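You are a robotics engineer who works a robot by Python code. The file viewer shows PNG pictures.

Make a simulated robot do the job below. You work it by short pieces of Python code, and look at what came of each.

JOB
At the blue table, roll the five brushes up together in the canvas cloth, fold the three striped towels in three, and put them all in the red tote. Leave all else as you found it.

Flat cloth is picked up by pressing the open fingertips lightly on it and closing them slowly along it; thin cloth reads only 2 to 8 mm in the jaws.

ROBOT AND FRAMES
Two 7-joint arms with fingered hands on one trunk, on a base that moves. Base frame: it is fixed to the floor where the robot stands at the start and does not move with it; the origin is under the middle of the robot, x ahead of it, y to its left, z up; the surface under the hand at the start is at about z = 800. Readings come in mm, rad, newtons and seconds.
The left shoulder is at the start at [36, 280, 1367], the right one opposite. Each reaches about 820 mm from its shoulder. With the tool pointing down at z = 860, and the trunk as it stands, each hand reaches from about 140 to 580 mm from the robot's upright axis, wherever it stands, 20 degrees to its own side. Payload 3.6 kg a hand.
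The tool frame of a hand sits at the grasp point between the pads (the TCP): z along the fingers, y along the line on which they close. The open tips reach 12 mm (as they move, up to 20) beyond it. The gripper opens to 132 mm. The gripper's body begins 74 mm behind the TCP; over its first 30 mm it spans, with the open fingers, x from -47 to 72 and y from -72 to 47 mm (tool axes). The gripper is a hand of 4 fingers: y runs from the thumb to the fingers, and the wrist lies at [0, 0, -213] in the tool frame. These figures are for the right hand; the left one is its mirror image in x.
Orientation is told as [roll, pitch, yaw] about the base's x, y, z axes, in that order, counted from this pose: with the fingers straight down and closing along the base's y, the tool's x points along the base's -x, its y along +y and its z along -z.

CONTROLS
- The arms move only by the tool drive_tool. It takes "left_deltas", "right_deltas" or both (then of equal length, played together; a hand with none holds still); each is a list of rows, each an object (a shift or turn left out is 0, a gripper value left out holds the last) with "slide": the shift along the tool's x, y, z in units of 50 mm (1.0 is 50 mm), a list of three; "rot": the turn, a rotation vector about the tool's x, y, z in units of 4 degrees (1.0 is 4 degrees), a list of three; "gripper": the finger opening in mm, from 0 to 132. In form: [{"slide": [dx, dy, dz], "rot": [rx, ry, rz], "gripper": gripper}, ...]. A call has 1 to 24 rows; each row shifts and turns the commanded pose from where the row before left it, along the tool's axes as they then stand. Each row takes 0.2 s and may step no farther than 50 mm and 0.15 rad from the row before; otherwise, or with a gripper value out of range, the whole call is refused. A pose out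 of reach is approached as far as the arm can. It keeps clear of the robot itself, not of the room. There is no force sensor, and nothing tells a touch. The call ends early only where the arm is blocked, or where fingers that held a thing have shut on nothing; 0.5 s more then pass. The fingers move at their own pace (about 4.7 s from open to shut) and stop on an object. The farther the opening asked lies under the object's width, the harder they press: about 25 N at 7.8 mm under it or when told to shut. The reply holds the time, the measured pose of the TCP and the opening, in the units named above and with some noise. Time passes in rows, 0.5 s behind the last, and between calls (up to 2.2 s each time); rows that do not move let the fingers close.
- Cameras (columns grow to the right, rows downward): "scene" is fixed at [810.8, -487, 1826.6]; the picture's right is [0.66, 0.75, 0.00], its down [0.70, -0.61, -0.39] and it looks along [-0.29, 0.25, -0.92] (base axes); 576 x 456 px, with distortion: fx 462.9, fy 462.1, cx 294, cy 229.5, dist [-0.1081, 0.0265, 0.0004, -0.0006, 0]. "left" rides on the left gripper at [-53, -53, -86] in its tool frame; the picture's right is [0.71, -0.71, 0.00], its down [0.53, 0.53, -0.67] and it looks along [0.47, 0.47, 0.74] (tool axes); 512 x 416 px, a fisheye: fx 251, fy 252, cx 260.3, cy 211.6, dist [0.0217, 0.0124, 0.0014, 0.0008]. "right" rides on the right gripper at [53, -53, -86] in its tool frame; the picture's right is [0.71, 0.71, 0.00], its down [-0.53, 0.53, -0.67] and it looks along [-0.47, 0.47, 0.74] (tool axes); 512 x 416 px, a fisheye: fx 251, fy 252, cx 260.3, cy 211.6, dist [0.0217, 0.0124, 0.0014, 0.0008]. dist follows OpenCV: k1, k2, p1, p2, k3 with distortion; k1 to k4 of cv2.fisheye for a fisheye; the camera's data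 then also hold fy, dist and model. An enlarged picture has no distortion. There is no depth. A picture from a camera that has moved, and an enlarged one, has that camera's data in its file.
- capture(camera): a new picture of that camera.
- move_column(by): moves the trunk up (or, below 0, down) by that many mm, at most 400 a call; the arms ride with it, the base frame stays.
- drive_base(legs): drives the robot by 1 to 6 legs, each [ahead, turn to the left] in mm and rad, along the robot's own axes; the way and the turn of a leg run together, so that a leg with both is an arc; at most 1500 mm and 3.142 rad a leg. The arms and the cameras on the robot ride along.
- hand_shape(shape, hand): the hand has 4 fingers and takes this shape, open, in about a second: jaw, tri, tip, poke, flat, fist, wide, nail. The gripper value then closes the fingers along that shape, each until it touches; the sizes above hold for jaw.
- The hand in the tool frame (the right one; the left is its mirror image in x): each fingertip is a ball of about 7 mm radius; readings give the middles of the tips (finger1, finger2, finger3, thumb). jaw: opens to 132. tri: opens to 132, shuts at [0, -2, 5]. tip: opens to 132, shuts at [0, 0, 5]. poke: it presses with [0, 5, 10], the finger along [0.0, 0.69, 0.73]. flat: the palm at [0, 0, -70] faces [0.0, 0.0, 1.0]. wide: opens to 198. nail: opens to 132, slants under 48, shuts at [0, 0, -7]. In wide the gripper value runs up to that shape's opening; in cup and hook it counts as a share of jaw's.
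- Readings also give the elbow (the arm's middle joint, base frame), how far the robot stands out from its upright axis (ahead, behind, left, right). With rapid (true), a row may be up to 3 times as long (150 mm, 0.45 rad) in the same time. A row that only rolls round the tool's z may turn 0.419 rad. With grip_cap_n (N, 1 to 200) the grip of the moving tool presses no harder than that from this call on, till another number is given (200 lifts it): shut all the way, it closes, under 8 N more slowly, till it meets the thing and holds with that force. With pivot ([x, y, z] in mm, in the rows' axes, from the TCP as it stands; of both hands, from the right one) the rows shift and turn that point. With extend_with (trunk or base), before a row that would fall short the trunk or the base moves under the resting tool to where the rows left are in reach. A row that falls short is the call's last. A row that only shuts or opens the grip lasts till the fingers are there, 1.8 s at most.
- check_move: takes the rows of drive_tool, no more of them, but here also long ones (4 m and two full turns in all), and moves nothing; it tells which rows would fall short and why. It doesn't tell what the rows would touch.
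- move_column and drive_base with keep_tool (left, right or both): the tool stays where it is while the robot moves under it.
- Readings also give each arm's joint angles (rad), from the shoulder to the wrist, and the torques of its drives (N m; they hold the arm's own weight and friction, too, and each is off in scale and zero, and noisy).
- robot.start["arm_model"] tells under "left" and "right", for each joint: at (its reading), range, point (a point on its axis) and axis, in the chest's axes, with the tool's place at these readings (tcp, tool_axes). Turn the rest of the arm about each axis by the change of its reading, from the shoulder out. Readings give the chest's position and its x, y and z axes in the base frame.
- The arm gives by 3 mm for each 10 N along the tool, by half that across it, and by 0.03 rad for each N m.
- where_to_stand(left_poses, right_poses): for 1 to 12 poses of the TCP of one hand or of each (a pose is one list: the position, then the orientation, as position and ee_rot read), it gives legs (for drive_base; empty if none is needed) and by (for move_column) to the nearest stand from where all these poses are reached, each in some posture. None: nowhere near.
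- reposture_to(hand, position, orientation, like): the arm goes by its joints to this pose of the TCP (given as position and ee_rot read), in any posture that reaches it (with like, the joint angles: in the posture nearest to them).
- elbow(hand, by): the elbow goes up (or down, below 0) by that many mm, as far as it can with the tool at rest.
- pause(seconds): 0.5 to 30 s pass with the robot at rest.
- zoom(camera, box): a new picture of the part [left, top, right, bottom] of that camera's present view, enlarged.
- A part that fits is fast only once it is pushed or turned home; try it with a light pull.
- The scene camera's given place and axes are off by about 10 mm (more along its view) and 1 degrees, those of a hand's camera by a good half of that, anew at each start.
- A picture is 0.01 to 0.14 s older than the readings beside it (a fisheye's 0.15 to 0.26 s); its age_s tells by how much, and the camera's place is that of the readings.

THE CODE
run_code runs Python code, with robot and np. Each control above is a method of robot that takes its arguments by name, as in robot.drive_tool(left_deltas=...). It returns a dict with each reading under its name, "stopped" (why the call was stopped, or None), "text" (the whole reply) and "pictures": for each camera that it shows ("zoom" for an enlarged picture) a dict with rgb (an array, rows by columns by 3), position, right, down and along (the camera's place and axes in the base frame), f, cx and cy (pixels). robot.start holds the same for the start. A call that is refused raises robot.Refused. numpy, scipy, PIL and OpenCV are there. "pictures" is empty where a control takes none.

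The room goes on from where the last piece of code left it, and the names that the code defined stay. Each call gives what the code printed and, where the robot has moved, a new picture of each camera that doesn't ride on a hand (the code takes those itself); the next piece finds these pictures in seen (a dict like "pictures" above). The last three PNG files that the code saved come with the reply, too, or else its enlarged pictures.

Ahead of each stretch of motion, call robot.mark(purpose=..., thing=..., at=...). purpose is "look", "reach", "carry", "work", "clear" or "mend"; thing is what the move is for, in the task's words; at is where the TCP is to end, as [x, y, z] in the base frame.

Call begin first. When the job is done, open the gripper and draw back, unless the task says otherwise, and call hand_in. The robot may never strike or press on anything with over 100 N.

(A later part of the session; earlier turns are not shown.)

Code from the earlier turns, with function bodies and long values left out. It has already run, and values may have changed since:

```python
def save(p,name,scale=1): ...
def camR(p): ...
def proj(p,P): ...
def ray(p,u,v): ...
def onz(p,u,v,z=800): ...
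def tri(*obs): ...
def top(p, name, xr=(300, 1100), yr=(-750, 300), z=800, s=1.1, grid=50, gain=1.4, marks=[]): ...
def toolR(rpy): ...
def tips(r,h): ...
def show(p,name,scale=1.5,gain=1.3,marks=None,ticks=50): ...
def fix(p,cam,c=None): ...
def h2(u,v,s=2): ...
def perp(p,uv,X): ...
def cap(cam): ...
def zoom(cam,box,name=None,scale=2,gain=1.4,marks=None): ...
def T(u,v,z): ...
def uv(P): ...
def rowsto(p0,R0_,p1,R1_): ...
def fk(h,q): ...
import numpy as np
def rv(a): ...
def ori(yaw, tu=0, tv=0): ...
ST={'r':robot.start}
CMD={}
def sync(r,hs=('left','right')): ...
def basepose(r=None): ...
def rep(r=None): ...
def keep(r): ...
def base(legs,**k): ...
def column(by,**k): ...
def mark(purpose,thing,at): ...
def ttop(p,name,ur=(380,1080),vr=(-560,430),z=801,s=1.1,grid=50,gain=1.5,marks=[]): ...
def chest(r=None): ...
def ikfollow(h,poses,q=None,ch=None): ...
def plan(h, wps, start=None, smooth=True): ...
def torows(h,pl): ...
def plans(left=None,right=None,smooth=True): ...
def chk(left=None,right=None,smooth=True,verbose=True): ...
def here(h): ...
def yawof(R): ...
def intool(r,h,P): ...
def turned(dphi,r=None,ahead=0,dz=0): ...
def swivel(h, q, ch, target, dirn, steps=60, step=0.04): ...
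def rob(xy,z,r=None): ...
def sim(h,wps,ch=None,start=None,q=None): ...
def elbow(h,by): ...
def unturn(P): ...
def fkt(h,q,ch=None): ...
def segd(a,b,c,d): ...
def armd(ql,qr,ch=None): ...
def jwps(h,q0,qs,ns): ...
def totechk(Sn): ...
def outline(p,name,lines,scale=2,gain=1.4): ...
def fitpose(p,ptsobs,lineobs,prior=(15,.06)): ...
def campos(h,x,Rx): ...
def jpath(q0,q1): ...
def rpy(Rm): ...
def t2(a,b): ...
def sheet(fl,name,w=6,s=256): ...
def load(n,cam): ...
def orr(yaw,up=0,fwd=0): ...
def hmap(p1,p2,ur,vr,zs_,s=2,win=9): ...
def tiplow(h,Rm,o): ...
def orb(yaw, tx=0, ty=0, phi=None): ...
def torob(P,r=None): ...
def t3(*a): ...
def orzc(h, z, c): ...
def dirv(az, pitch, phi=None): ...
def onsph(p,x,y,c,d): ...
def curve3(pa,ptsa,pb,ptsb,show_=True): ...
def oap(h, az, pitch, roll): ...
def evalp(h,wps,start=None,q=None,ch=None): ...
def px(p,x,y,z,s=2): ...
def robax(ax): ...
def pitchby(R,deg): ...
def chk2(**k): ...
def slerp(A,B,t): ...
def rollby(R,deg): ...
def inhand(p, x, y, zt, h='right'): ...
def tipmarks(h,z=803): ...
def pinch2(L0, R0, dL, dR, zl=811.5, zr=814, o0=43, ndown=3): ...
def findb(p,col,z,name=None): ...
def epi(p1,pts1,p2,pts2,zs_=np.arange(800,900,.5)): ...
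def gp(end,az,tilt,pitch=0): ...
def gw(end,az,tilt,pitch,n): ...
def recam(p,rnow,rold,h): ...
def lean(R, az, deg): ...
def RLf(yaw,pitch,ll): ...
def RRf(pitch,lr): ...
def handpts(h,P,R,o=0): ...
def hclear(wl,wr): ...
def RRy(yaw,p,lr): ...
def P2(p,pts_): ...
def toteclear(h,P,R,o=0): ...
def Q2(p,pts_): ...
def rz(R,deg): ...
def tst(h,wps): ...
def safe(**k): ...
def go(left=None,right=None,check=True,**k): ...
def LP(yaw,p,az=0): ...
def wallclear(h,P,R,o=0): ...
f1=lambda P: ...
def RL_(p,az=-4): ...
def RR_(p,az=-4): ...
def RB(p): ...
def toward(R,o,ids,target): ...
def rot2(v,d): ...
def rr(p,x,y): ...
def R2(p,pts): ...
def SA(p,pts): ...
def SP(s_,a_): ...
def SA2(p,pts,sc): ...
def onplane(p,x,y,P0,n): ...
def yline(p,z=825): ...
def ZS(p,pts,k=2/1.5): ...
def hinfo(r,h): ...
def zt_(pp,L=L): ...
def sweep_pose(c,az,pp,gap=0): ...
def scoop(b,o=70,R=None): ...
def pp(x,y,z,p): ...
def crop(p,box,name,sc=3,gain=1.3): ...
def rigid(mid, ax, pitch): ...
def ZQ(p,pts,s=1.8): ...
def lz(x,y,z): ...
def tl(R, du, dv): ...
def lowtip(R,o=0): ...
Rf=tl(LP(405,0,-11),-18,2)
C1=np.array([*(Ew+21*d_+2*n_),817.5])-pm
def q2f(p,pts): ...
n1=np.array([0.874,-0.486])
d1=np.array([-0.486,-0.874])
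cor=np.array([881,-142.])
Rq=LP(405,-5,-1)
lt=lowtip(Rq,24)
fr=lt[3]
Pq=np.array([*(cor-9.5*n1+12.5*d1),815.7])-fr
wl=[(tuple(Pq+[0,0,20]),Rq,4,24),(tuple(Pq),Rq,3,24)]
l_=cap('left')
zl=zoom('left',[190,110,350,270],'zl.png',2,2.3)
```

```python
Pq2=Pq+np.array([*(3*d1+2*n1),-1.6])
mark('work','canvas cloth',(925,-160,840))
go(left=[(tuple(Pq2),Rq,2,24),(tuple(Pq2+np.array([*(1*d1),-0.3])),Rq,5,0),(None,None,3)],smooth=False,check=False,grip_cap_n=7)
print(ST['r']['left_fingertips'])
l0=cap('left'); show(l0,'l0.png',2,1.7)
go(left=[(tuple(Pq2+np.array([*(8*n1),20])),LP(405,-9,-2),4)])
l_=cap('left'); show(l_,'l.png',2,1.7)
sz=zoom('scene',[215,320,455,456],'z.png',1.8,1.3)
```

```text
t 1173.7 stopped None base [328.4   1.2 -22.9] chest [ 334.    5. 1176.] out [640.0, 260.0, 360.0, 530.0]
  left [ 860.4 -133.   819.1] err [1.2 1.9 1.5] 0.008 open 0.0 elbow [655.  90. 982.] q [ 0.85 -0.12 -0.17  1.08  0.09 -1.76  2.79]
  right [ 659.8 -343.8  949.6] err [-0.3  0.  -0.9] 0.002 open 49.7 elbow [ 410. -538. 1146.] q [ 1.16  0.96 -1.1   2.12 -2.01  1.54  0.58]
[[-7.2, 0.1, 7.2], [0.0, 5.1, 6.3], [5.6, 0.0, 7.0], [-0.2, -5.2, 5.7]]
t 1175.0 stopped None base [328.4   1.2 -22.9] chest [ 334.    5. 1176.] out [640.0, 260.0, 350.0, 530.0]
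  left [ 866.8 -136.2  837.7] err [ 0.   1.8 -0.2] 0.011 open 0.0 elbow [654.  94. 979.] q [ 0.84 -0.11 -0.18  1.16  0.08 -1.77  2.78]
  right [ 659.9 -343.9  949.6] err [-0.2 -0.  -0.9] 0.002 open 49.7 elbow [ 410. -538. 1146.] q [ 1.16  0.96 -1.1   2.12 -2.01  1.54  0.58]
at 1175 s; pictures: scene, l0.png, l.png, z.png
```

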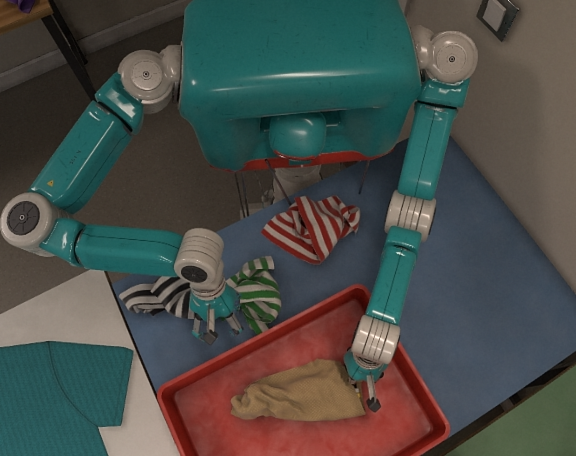

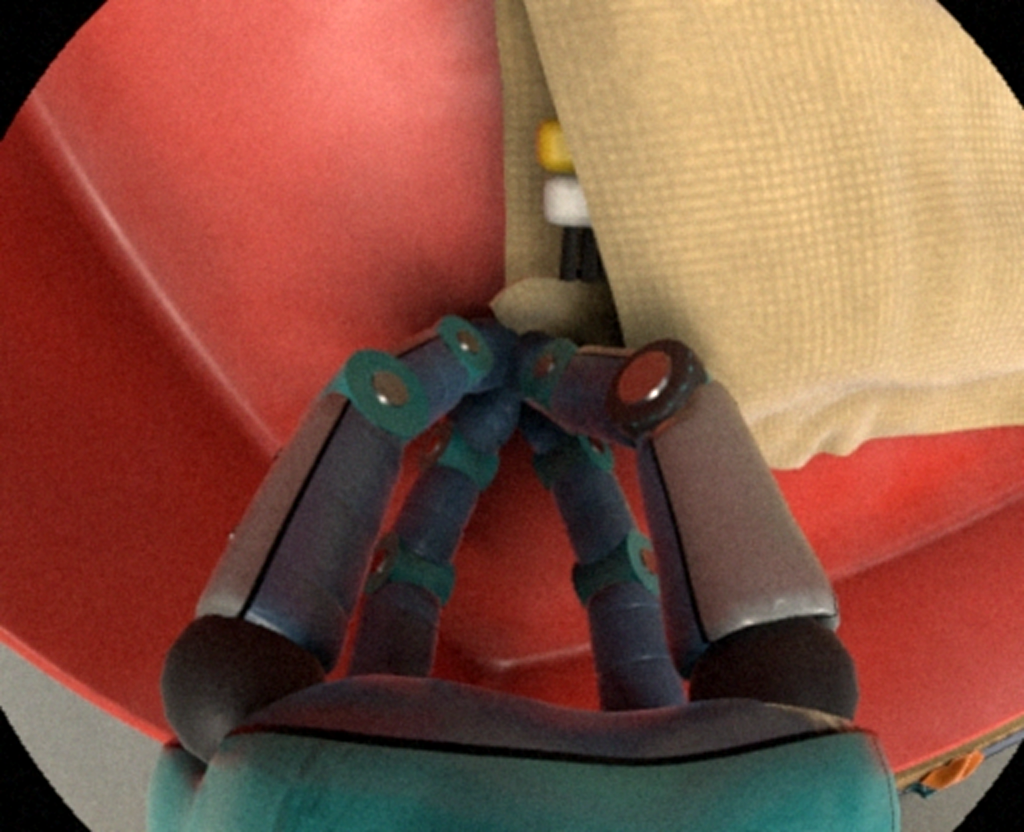

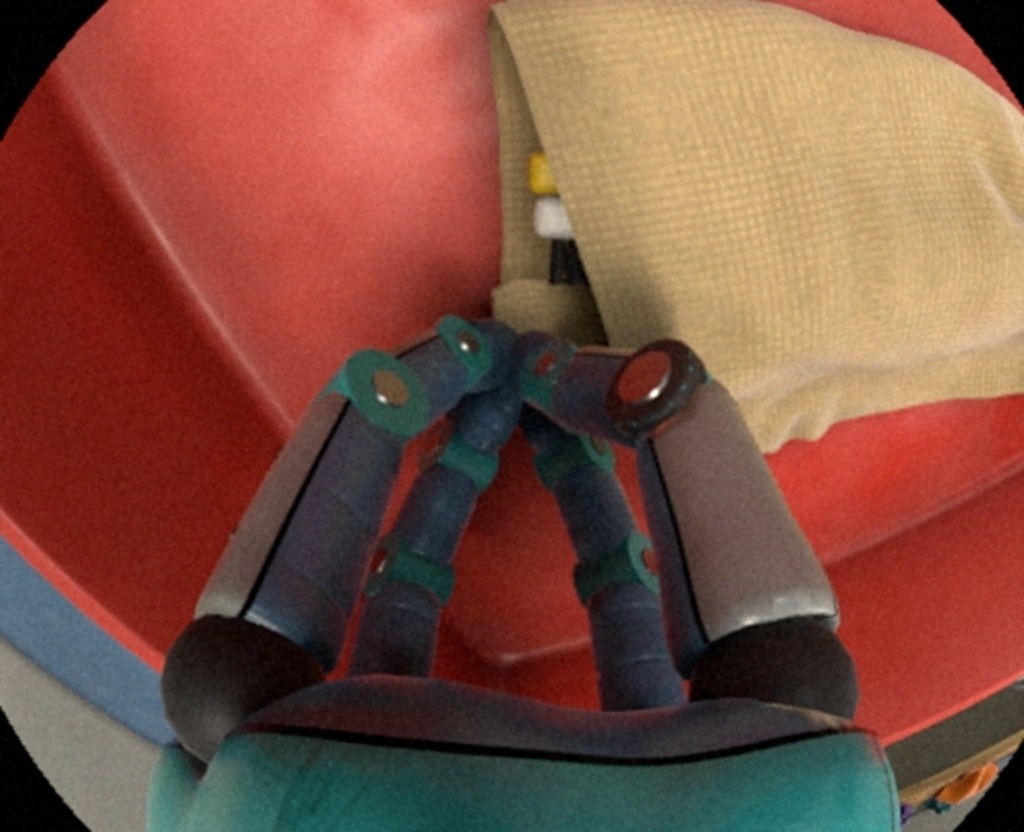

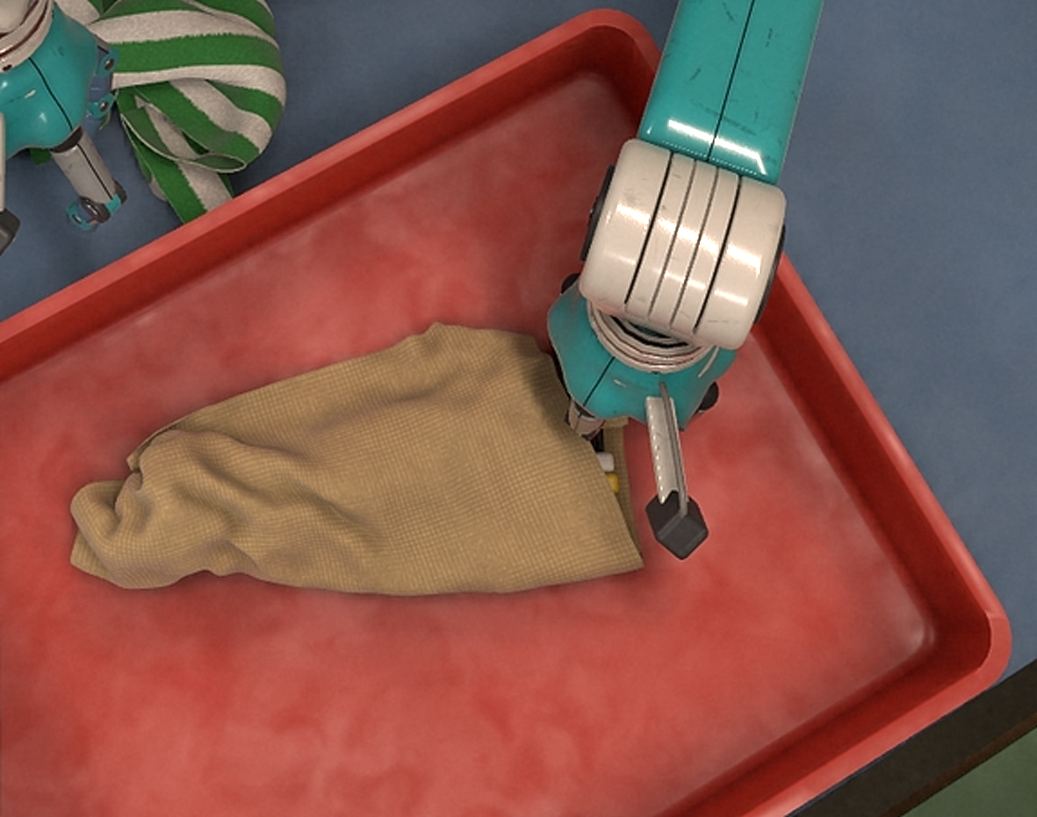

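```python
print('tail',ZQ(sz,[(555,347,807),(520,332,807),(470,327,807),(435,323,808),(400,345,806),(330,368,806),(250,395,806),(190,418,806),(130,460,806)]))
print('far',ZQ(sz,[(643,568,810),(520,588,812),(400,594,812),(280,583,812),(215,573,812),(130,588,812),(70,560,810),(75,495,812)]))
print('ridge',ZQ(sz,[(500,375,814),(440,395,818),(370,415,818),(300,445,818)]))
print('L',Q2(l_,[(768,452,807),(815,438,807),(835,422,807),(900,408,806),(1000,395,806)]))
Rr=LP(135,-25,5)
print(np.round(lowtip(Rr,40),1))
wr=[((770,-250,945),LP(135,-22,3),6,40),((820,-210,862),Rr,6,40)]
wl=[((885,-125,900),LP(405,-20,-6),4,20),((915,-85,945),tl(LP(405,0,-11),-25,14),5,40),(None,None,3)]
tst('right',wr);tst('left',wl)
print([toteclear('right',w[0],w[1],40) for w in wr],[toteclear('left',w[0],w[1],40) for w in wl[:2]],hclear([wl[1]],[wr[1]]))
# holding pose
def point(az,tilt,yaw): return rz(pitchby(orb(yaw-az),-tilt),az)
for P,az,t in (((905,-265,918),25,45),((955,-290,895),35,58)):
    Rh=LP(135,-t,az)
    tst('right',wr[-1:]+[((860,-235,890),LP(135,-35,15),4),(P,Rh,6)]); print(hclear([((870,-170,825),tl(LP(405,0,-6),-20,8)),((925,-190,845),tl(LP(405,0,-6),-25,10))],[(P,Rh)]*2))
```

```text
tail [(836, -152), (821, -164), (806, -185), (796, -201), (797, -222), (789, -259), (781, -301), (776, -334), (780, -369)]
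far [(948, -169), (926, -227), (900, -280), (867, -330), (848, -356), (834, -396), (808, -416), (782, -401)]
ridge [(835, -185), (829, -217), (820, -253), (816, -291)]
L [(796, -196), (794, -214), (797, -222), (789, -251), (771, -305)]
[[ 12.6 -24.1   3.5]
 [-20.3 -13.5 -12.6]
 [ -8.6  22.8 -12.6]
 [ 24.3  12.2   3.5]]
right q [ 1.26  0.32 -1.3   1.38 -2.29  1.32  0.49] elbow vmax -387 zmin 1093 rob [ 340. -278. 1093.] err 0.0 ['every row is in reach']
left q [ 0.76  0.06 -0.18  1.62  0.11 -1.81  2.59] elbow vmax 147 zmin 965 rob [262. 268. 965.] err 0.0 ['every row is in reach']
[41, 31] [12, 33] [68]
right q [ 1.27  0.47 -1.28  1.33 -2.4   0.87  0.12] elbow vmax -387 zmin 1091 rob [ 341. -324. 1111.] err 0.0 ['every row is in reach']
[4, 6]
right q [ 1.23  0.43 -1.37  1.02 -2.36  0.34 -0.09] elbow vmax -387 zmin 1091 rob [ 337. -313. 1094.] err 0.0 ['every row is in reach']
[36, 13]
at 1175 s; pictures: scene
```

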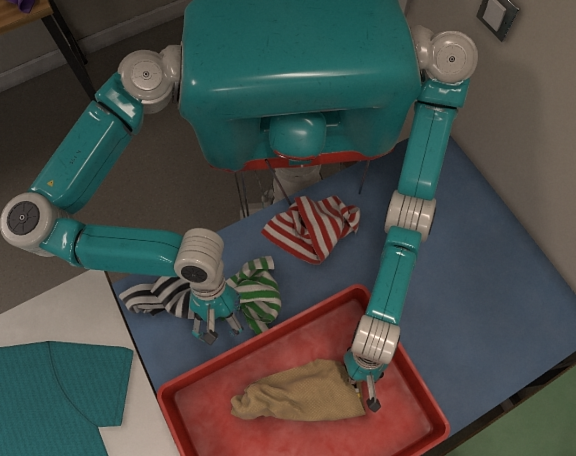

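```python
wr=[((770,-250,945),LP(135,-22,3),6,40),((824,-210,880),Rr,4,40),((826,-209,846),Rr,3,40)]
wl=[((885,-130,900),LP(405,-20,-6),4,20),((915,-85,945),tl(LP(405,0,-11),-25,14),6,40),(None,None,3)]
mark('reach','canvas cloth',(827,-208,826))
go(left=wl,right=wr)
r_=cap('right'); show(r_,'r.png',2,1.2,tipmarks('right',806))
print(np.round([uv(t) for t in tips(ST['r'],'right')],1))
```

```text
t 1178.0 stopped None base [328.4   1.2 -22.9] chest [ 335.    4. 1178.] out [620.0, 260.0, 340.0, 360.0]
  left [916.1 -83.2 944.2] err [ 1.1  1.8 -0.8] 0.007 open 40.1 elbow [677. 151. 967.] q [ 0.76  0.08 -0.19  1.63  0.14 -1.81  2.6 ]
  right [ 825.4 -209.3  844.5] err [-0.6 -0.3 -1.5] 0.005 open 39.2 elbow [ 534. -380. 1087.] q [ 1.24  0.29 -1.32  1.33 -2.31  1.29  0.49]
[[ 837.7 -233.7  847.5]
 [ 805.7 -222.6  831.6]
 [ 817.4 -187.4  831.4]
 [ 849.3 -197.2  847.1]]
at 1178 s; pictures: scene, r.png
```

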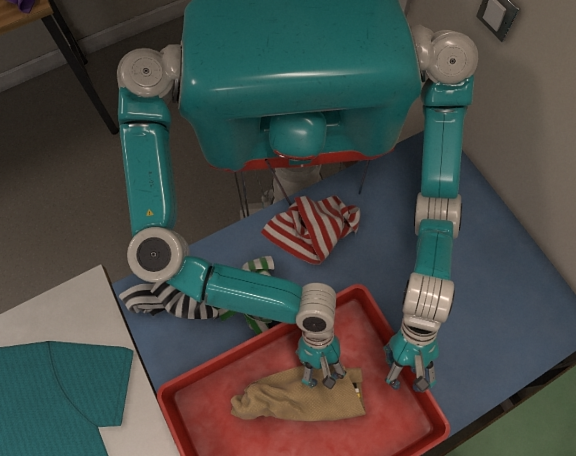

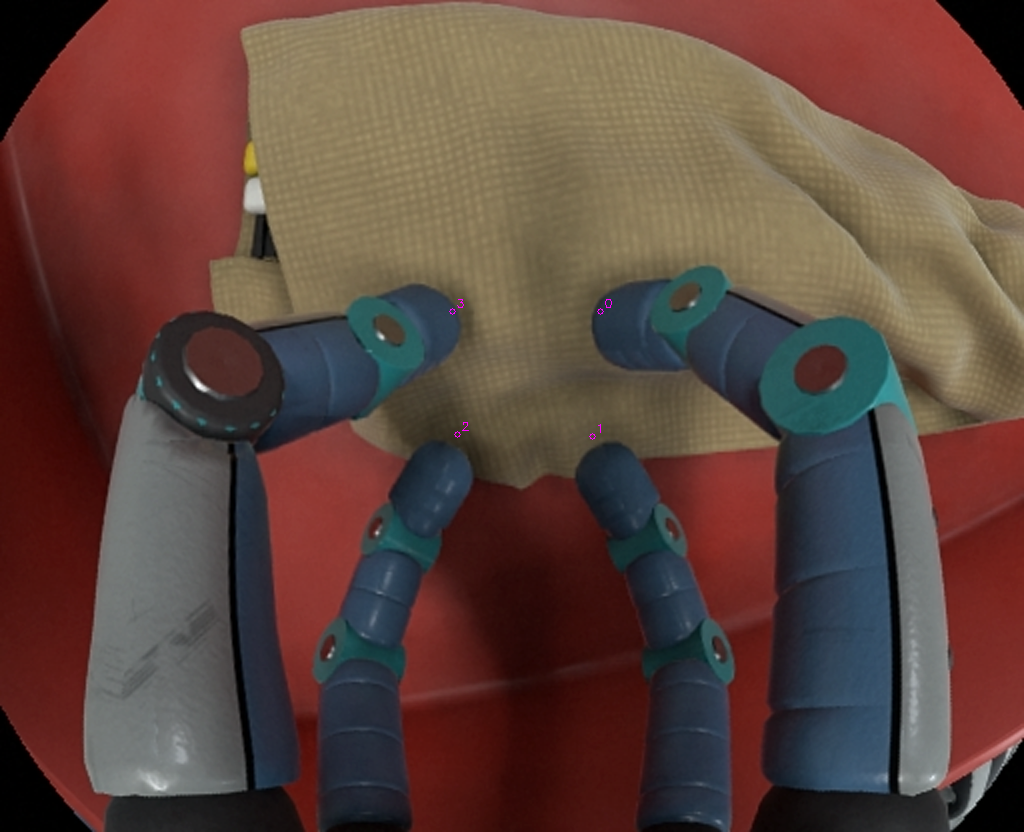

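```python
nn=np.array([0.951,-0.309])
Pr=np.array([828.5,-209.5,826.3])
go(right=[(tuple(Pr),Rr,3,40)])
print(np.round([uv(t) for t in tips(ST['r'],'right')],1))
mark('work','canvas cloth',(950,-288,895))
go(right=[(tuple(Pr+np.array([*(-9*nn),-6.3])),Rr,7,0),(None,None,3)],smooth=False,check=False,grip_cap_n=7)
print(np.round([uv(t) for t in tips(ST['r'],'right')],1))
go(right=[(tuple(Pr+np.array([*(4*nn),30])),LP(135,-28,7),4)])
r_=cap('right'); show(r_,'r.png',2,1.2); l_=cap('left'); show(l_,'l.png',2,1.4)
```

```text
t 1179.1 stopped None base [328.4   1.2 -22.9] chest [ 334.    5. 1178.] out [620.0, 260.0, 340.0, 350.0]
  left [915.3 -83.3 944.7] err [ 0.3  1.7 -0.3] 0.007 open 40.1 elbow [677. 151. 967.] q [ 0.76  0.08 -0.19  1.63  0.14 -1.81  2.6 ]
  right [ 827.2 -208.5  827.9] err [-1.3  1.   1.6] 0.004 open 39.4 elbow [ 533. -374. 1079.] q [ 1.22  0.27 -1.33  1.28 -2.32  1.25  0.47]
[[ 839.6 -232.9  830.8]
 [ 807.8 -220.9  815.6]
 [ 819.2 -187.2  817.1]
 [ 851.  -196.4  830.6]]
t 1181.4 stopped None base [328.4   1.2 -22.9] chest [ 334.    5. 1178.] out [620.0, 260.0, 340.0, 360.0]
  left [915.1 -83.1 944.8] err [ 0.1  1.9 -0.2] 0.007 open 40.1 elbow [677. 151. 967.] q [ 0.76  0.08 -0.19  1.63  0.14 -1.81  2.6 ]
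  right [ 820.  -206.   823.4] err [0.  0.7 3.4] 0.005 open 0.0 elbow [ 530. -377. 1075.] q [ 1.21  0.27 -1.34  1.31 -2.34  1.25  0.5 ]
[[ 822.9 -209.5  819.1]
 [ 814.6 -211.   815.1]
 [ 819.6 -199.2  815.3]
 [ 828.7 -203.7  820.4]]
t 1182.6 stopped None base [328.4   1.2 -22.9] chest [ 335.    5. 1178.] out [620.0, 260.0, 340.0, 360.0]
  left [915.8 -83.4 944.6] err [ 0.8  1.6 -0.4] 0.008 open 40.1 elbow [677. 151. 967.] q [ 0.76  0.08 -0.19  1.63  0.14 -1.81  2.6 ]
  right [ 832.1 -211.2  855.1] err [-0.3 -0.4 -1.2] 0.003 open 0.0 elbow [ 533. -385. 1092.] q [ 1.25  0.31 -1.32  1.36 -2.34  1.26  0.48]
at 1183 s; pictures: scene, r.png, l.png
```

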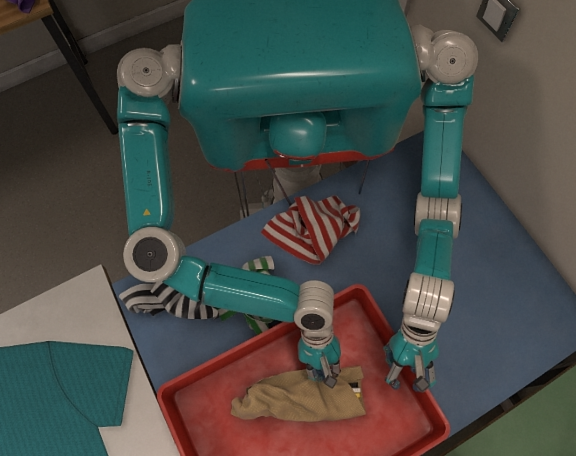

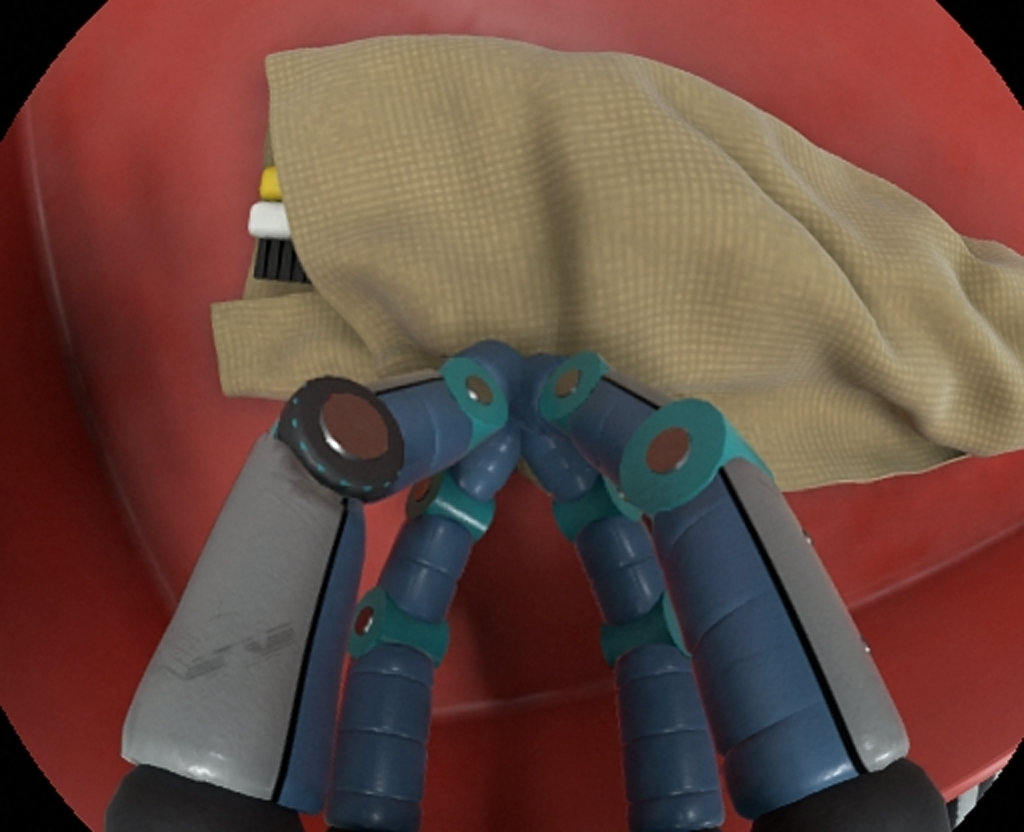

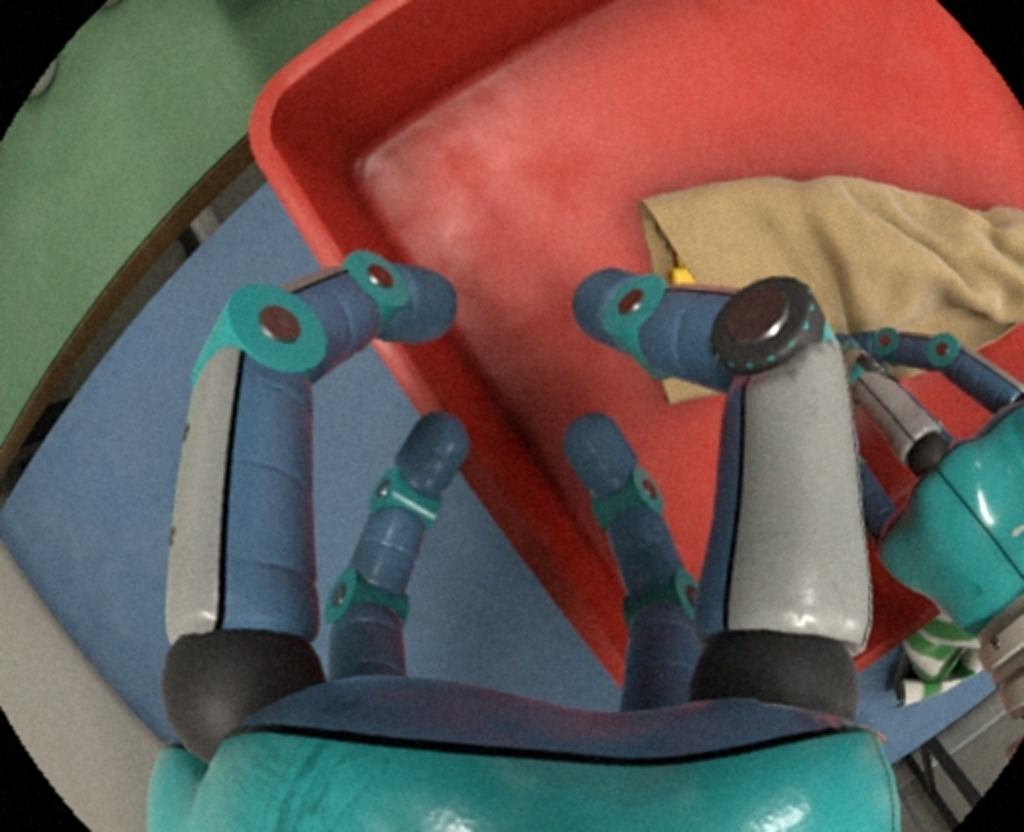

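```python
wr=[((862,-228,895),LP(135,-36,14),4),((908,-250,912),LP(135,-46,24),5)]
tst('right',wr); print(hclear([(uv(CMD['left'][0]),CMD['left'][1])]*2,wr))
go(right=wr)
r_=cap('right'); show(r_,'r.png',2,1.2); l_=cap('left'); show(l_,'l.png',2,1.4)
sz=zoom('scene',[215,320,455,456],'z.png',1.8,1.3)
```

```text
right q [ 1.28  0.43 -1.32  1.31 -2.45  0.86  0.21] elbow vmax -391 zmin 1097 rob [ 343. -311. 1111.] err 0.0 ['every row is in reach']
[62, 67]
t 1188.3 stopped None base [328.4   1.2 -22.9] chest [ 335.    5. 1178.] out [650.0, 260.0, 340.0, 380.0]
  left [915.7 -83.3 944.4] err [ 0.7  1.7 -0.6] 0.008 open 40.1 elbow [677. 151. 967.] q [ 0.76  0.08 -0.19  1.63  0.14 -1.81  2.6 ]
  right [ 907.8 -250.4  910.1] err [-0.2 -0.4 -1.9] 0.003 open 0.0 elbow [ 522. -420. 1111.] q [ 1.28  0.44 -1.32  1.32 -2.45  0.86  0.21]
at 1188 s; pictures: scene, r.png, l.png, z.png
```

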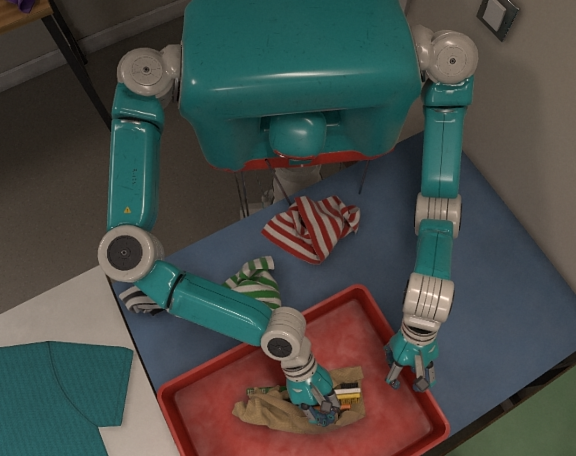

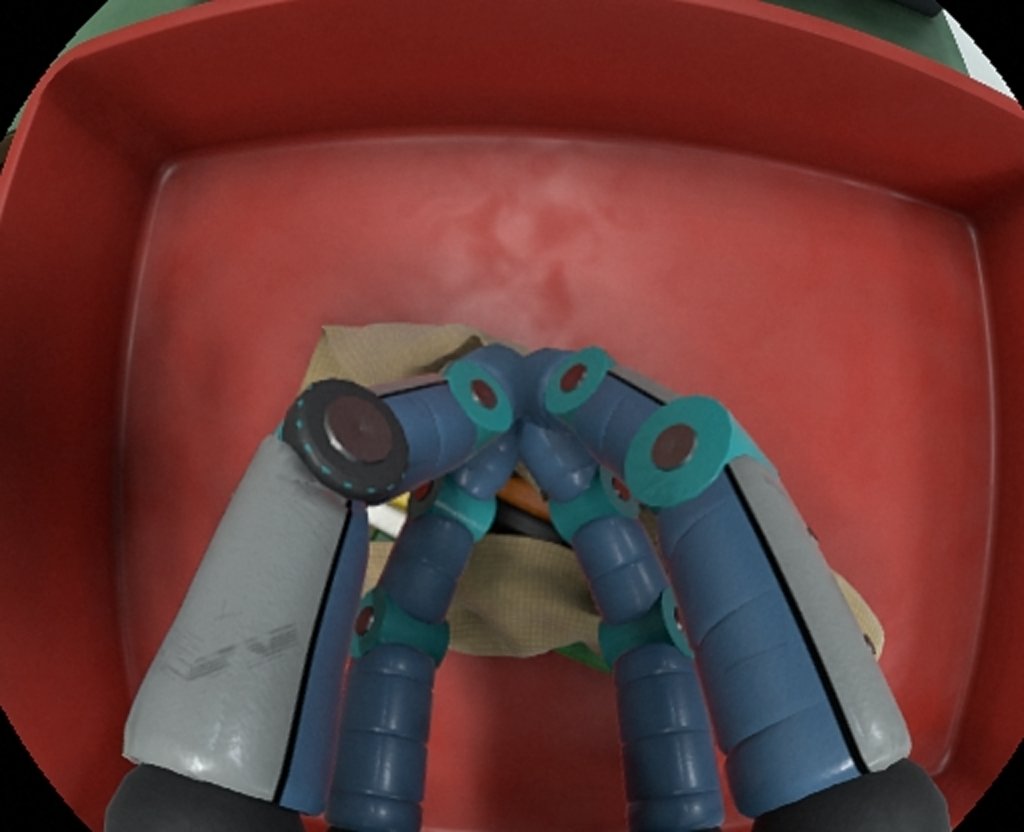

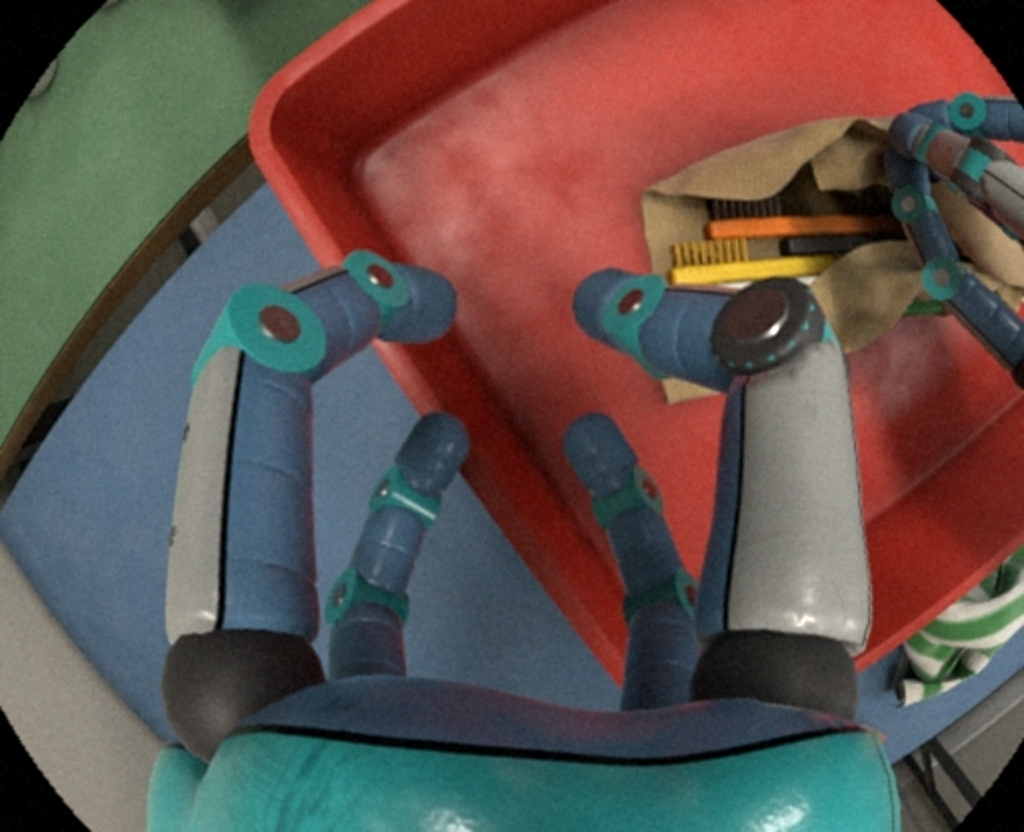

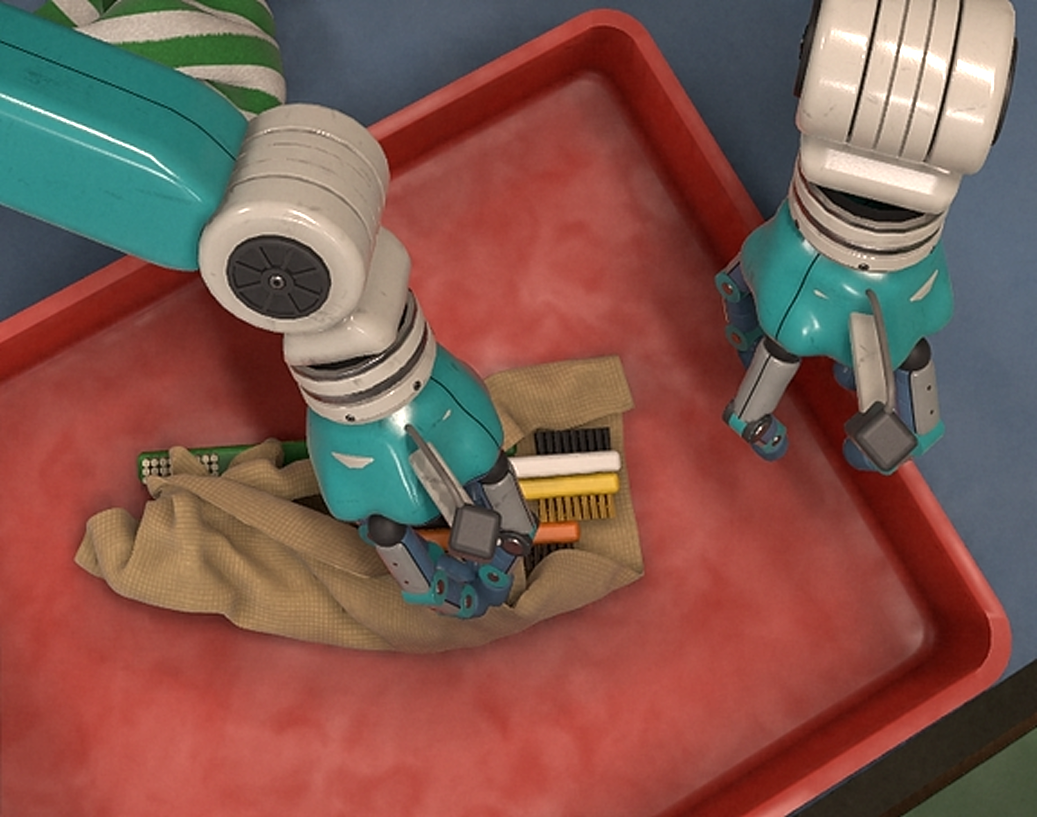

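```python
za=zoom('scene',[230,365,320,435],'za.png',1.8,1.5)
zl=zoom('left',[320,50,512,210],'zl.png',2,1.7)
zr=zoom('right',[170,230,330,360],'zr.png',2,1.7)
```

```text
at 1188 s; pictures: za.png, zl.png, zr.png
```

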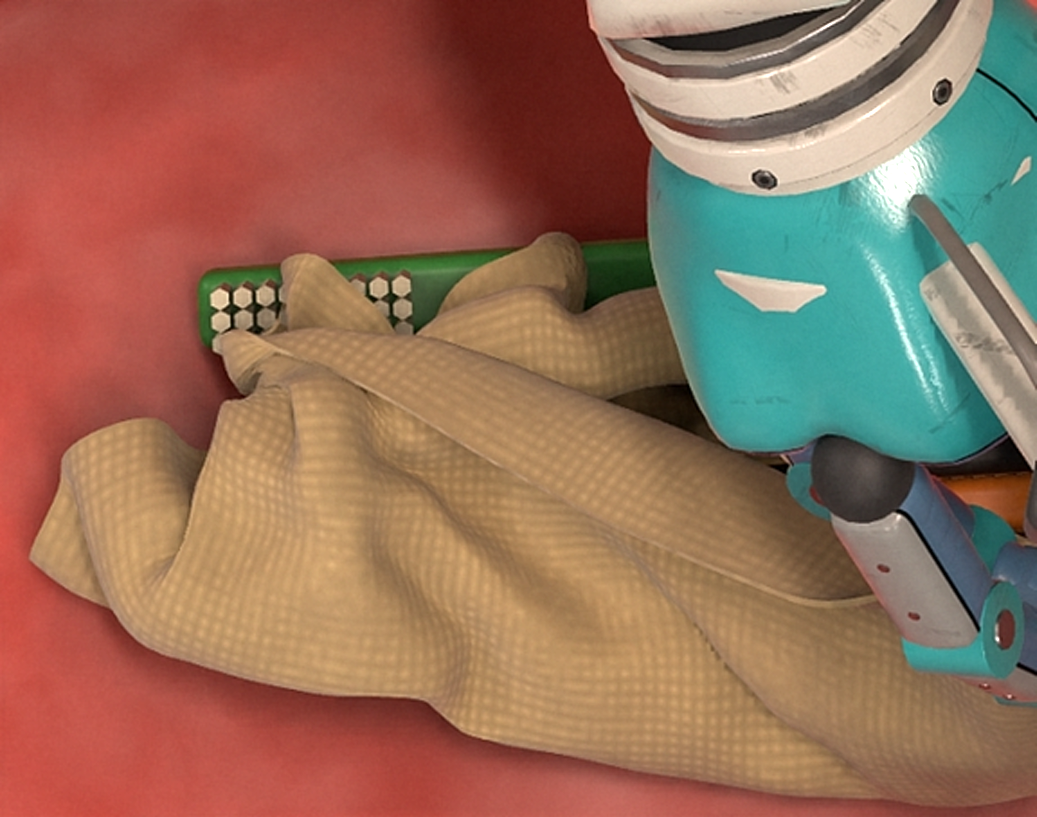

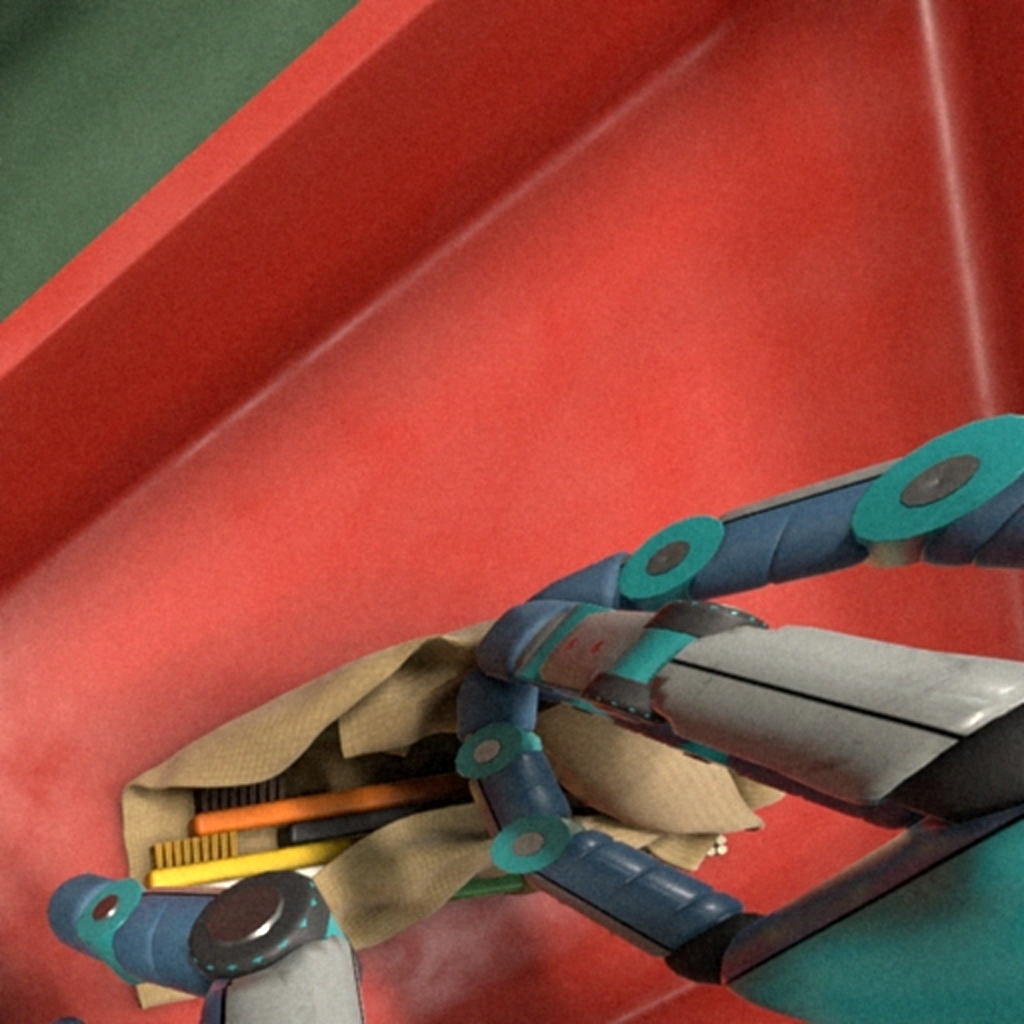

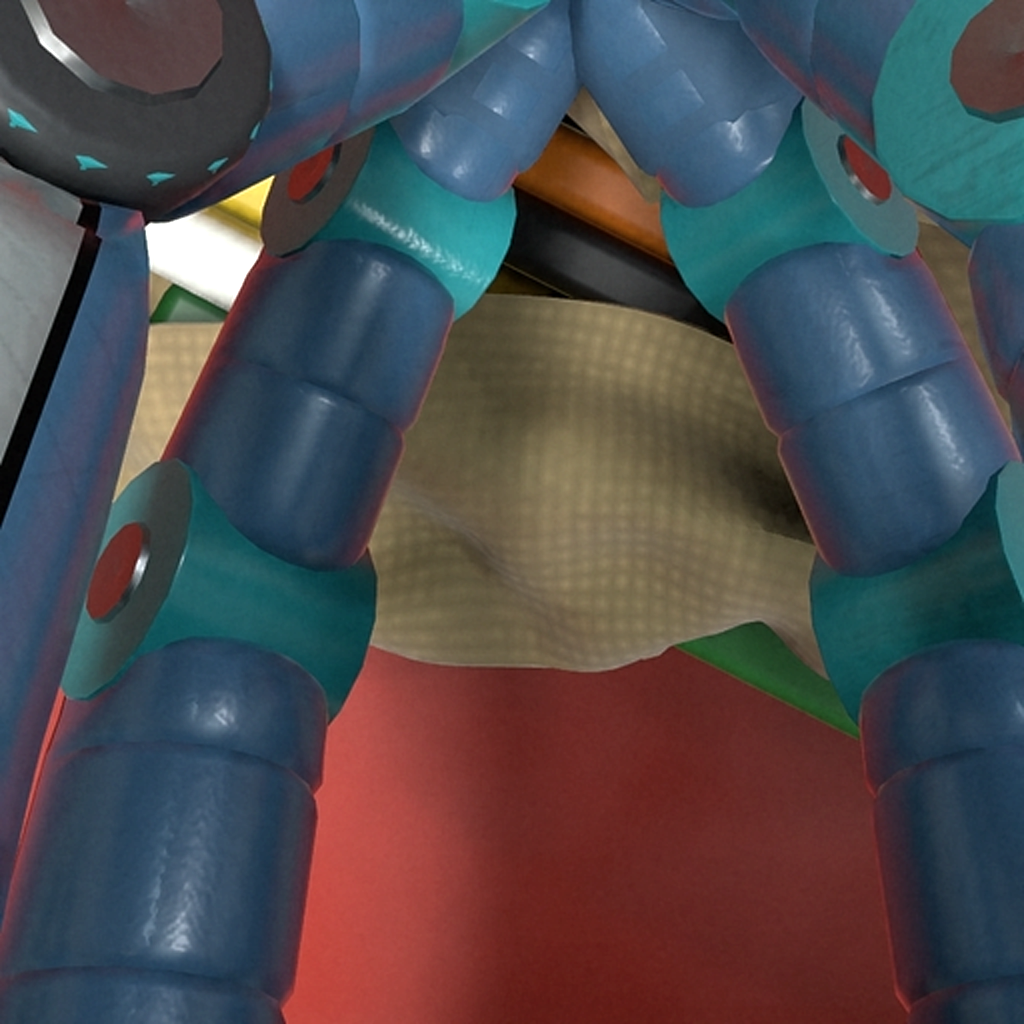

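```python
wr=[((950,-262,900),LP(135,-53,26),3),((980,-268,866),LP(135,-60,26),4)]
wr2=[((980,-268,866),LP(135,-60,26),5,34),((930,-275,925),LP(135,-52,22),3,40),((800,-300,975),LP(135,-30,8),6,40)]
tst('right',wr+wr2[1:]); print(hclear([(uv(CMD['left'][0]),CMD['left'][1])]*2,wr),[toteclear('right',w[0],w[1],34) for w in wr+wr2])
mark('mend','canvas cloth',(980,-268,866))
go(right=wr)
r_=cap('right'); show(r_,'r.png',2,1.2); l_=cap('left'); show(l_,'l.png',2,1.4)
sz=zoom('scene',[215,320,455,456],'z.png',1.8,1.3)
```

```text
right q [ 1.33  0.67 -1.18  1.72 -2.17  1.39  0.39] elbow vmax -356 zmin 1064 rob [ 336. -376. 1155.] err 0.0 ['every row is in reach']
[81, 103] [75, 44, 44, 103, 79]
t 1190.2 stopped None base [328.4   1.2 -22.9] chest [ 335.    4. 1178.] out [720.0, 260.0, 340.0, 350.0]
  left [915.8 -83.4 944.4] err [ 0.8  1.6 -0.6] 0.008 open 40.1 elbow [677. 151. 967.] q [ 0.76  0.08 -0.19  1.63  0.14 -1.81  2.6 ]
  right [ 979.4 -268.1  863.7] err [-0.6 -0.1 -2.3] 0.002 open 0.0 elbow [ 531. -358. 1062.] q [ 1.18  0.21 -1.26  0.78 -2.75  0.39  0.21]
at 1190 s; pictures: scene, r.png, l.png, z.png
```

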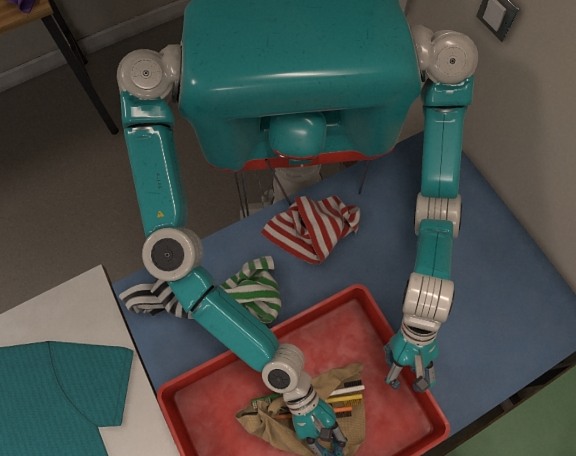

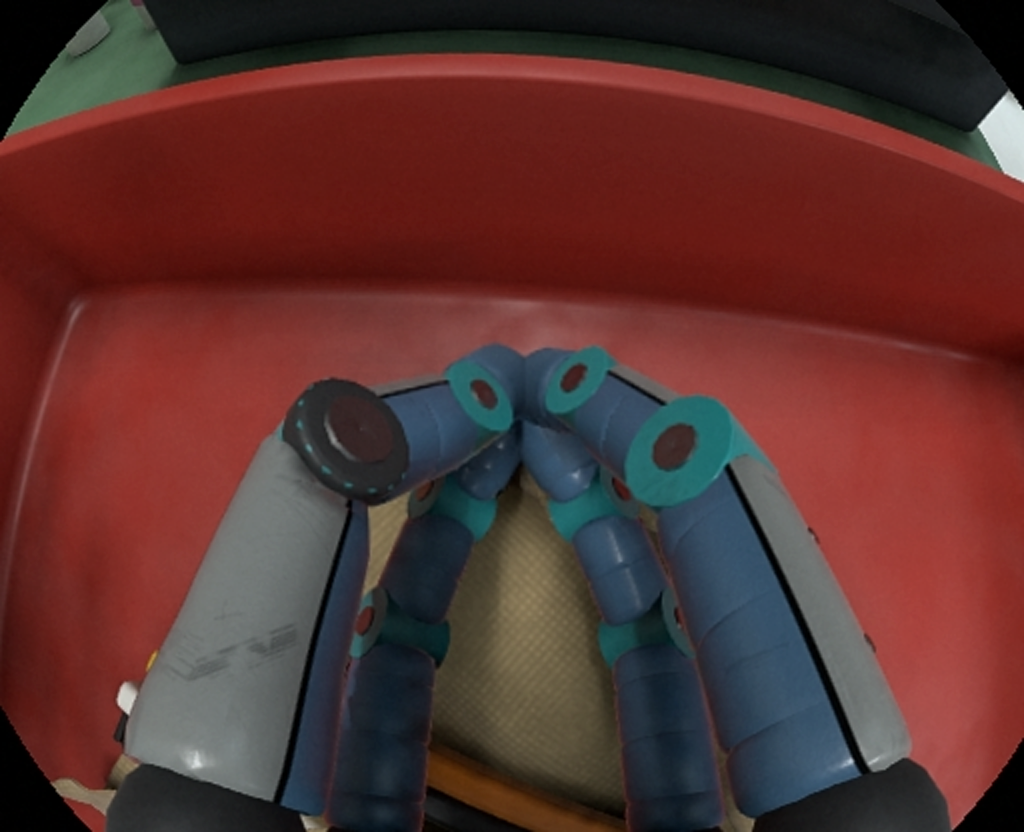

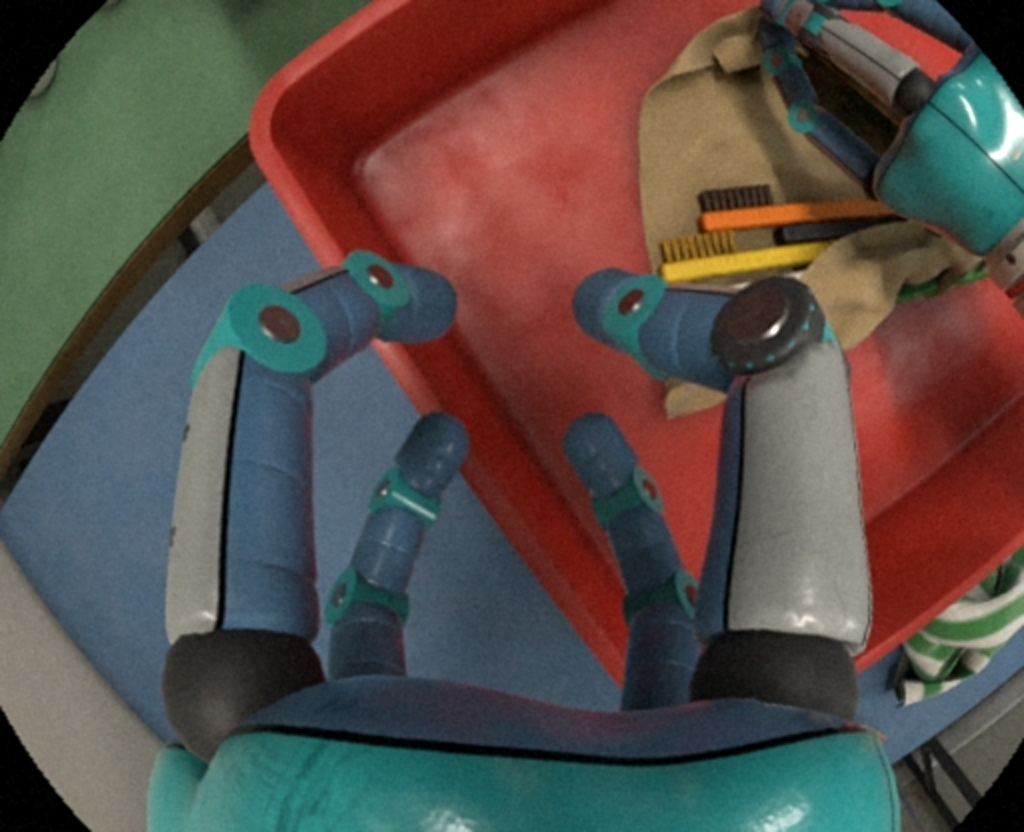

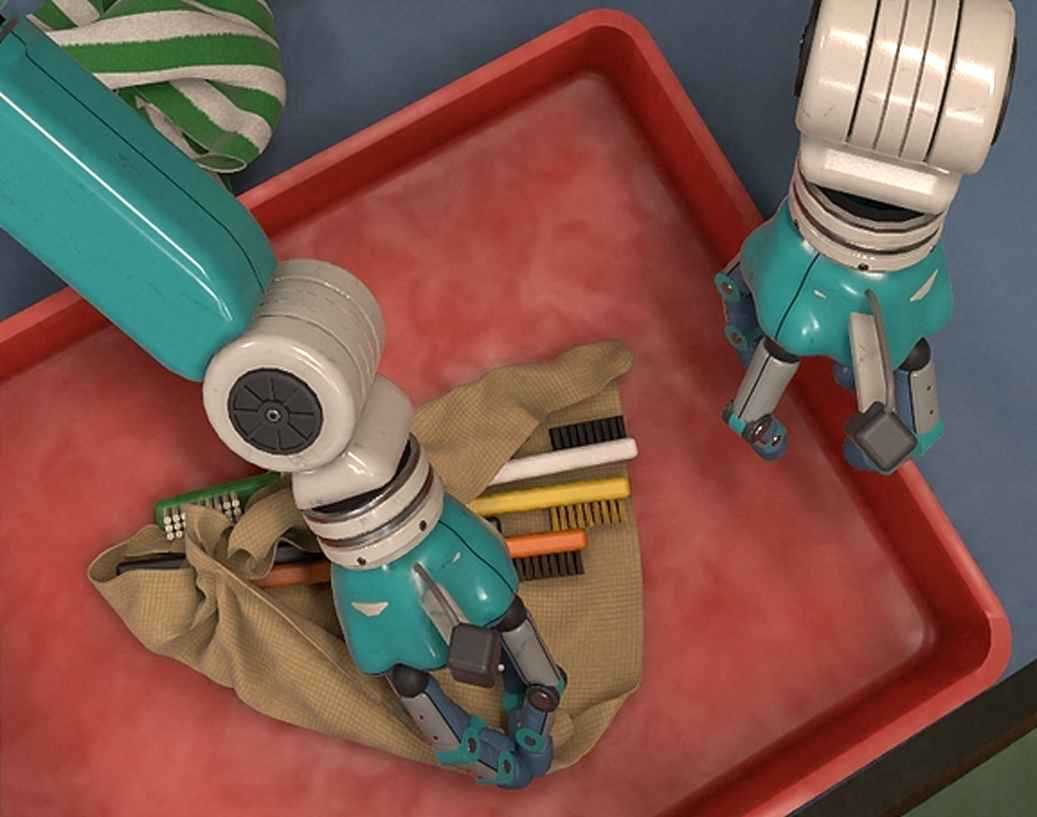

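```python
mark('clear','canvas cloth',(720,-330,975))
wr2=[((982,-268,858),LP(135,-60,26),5,34),((940,-275,915),LP(135,-54,22),3,40),((820,-310,965),LP(135,-35,10),5,40),((700,-350,975),LP(135,-20,0),5,40)]
tst('right',wr2)
go(right=wr2)
sz=zoom('scene',[215,320,455,456],'z.png',1.8,1.3)
za=zoom('scene',[225,375,315,456],'za.png',1.8,1.5)
l_=cap('left'); show(l_,'l.png',2,1.4)
```

```text
right q [ 1.23  0.91 -1.09  1.99 -2.    1.54  0.5 ] elbow vmax -348 zmin 1060 rob [ 300. -448. 1158.] err 0.1 ['every row is in reach']
t 1194.4 stopped None base [328.4   1.2 -22.9] chest [ 335.    5. 1177.] out [620.0, 260.0, 340.0, 520.0]
  left [915.8 -83.4 944.4] err [ 0.8  1.6 -0.6] 0.008 open 40.1 elbow [677. 151. 966.] q [ 0.76  0.08 -0.19  1.63  0.14 -1.82  2.6 ]
  right [ 699.5 -349.7  974. ] err [-0.5  0.3 -1. ] 0.003 open 39.6 elbow [ 431. -529. 1160.] q [ 1.24  0.92 -1.1   2.   -1.99  1.54  0.51]
at 1194 s; pictures: scene, z.png, za.png, l.png
```

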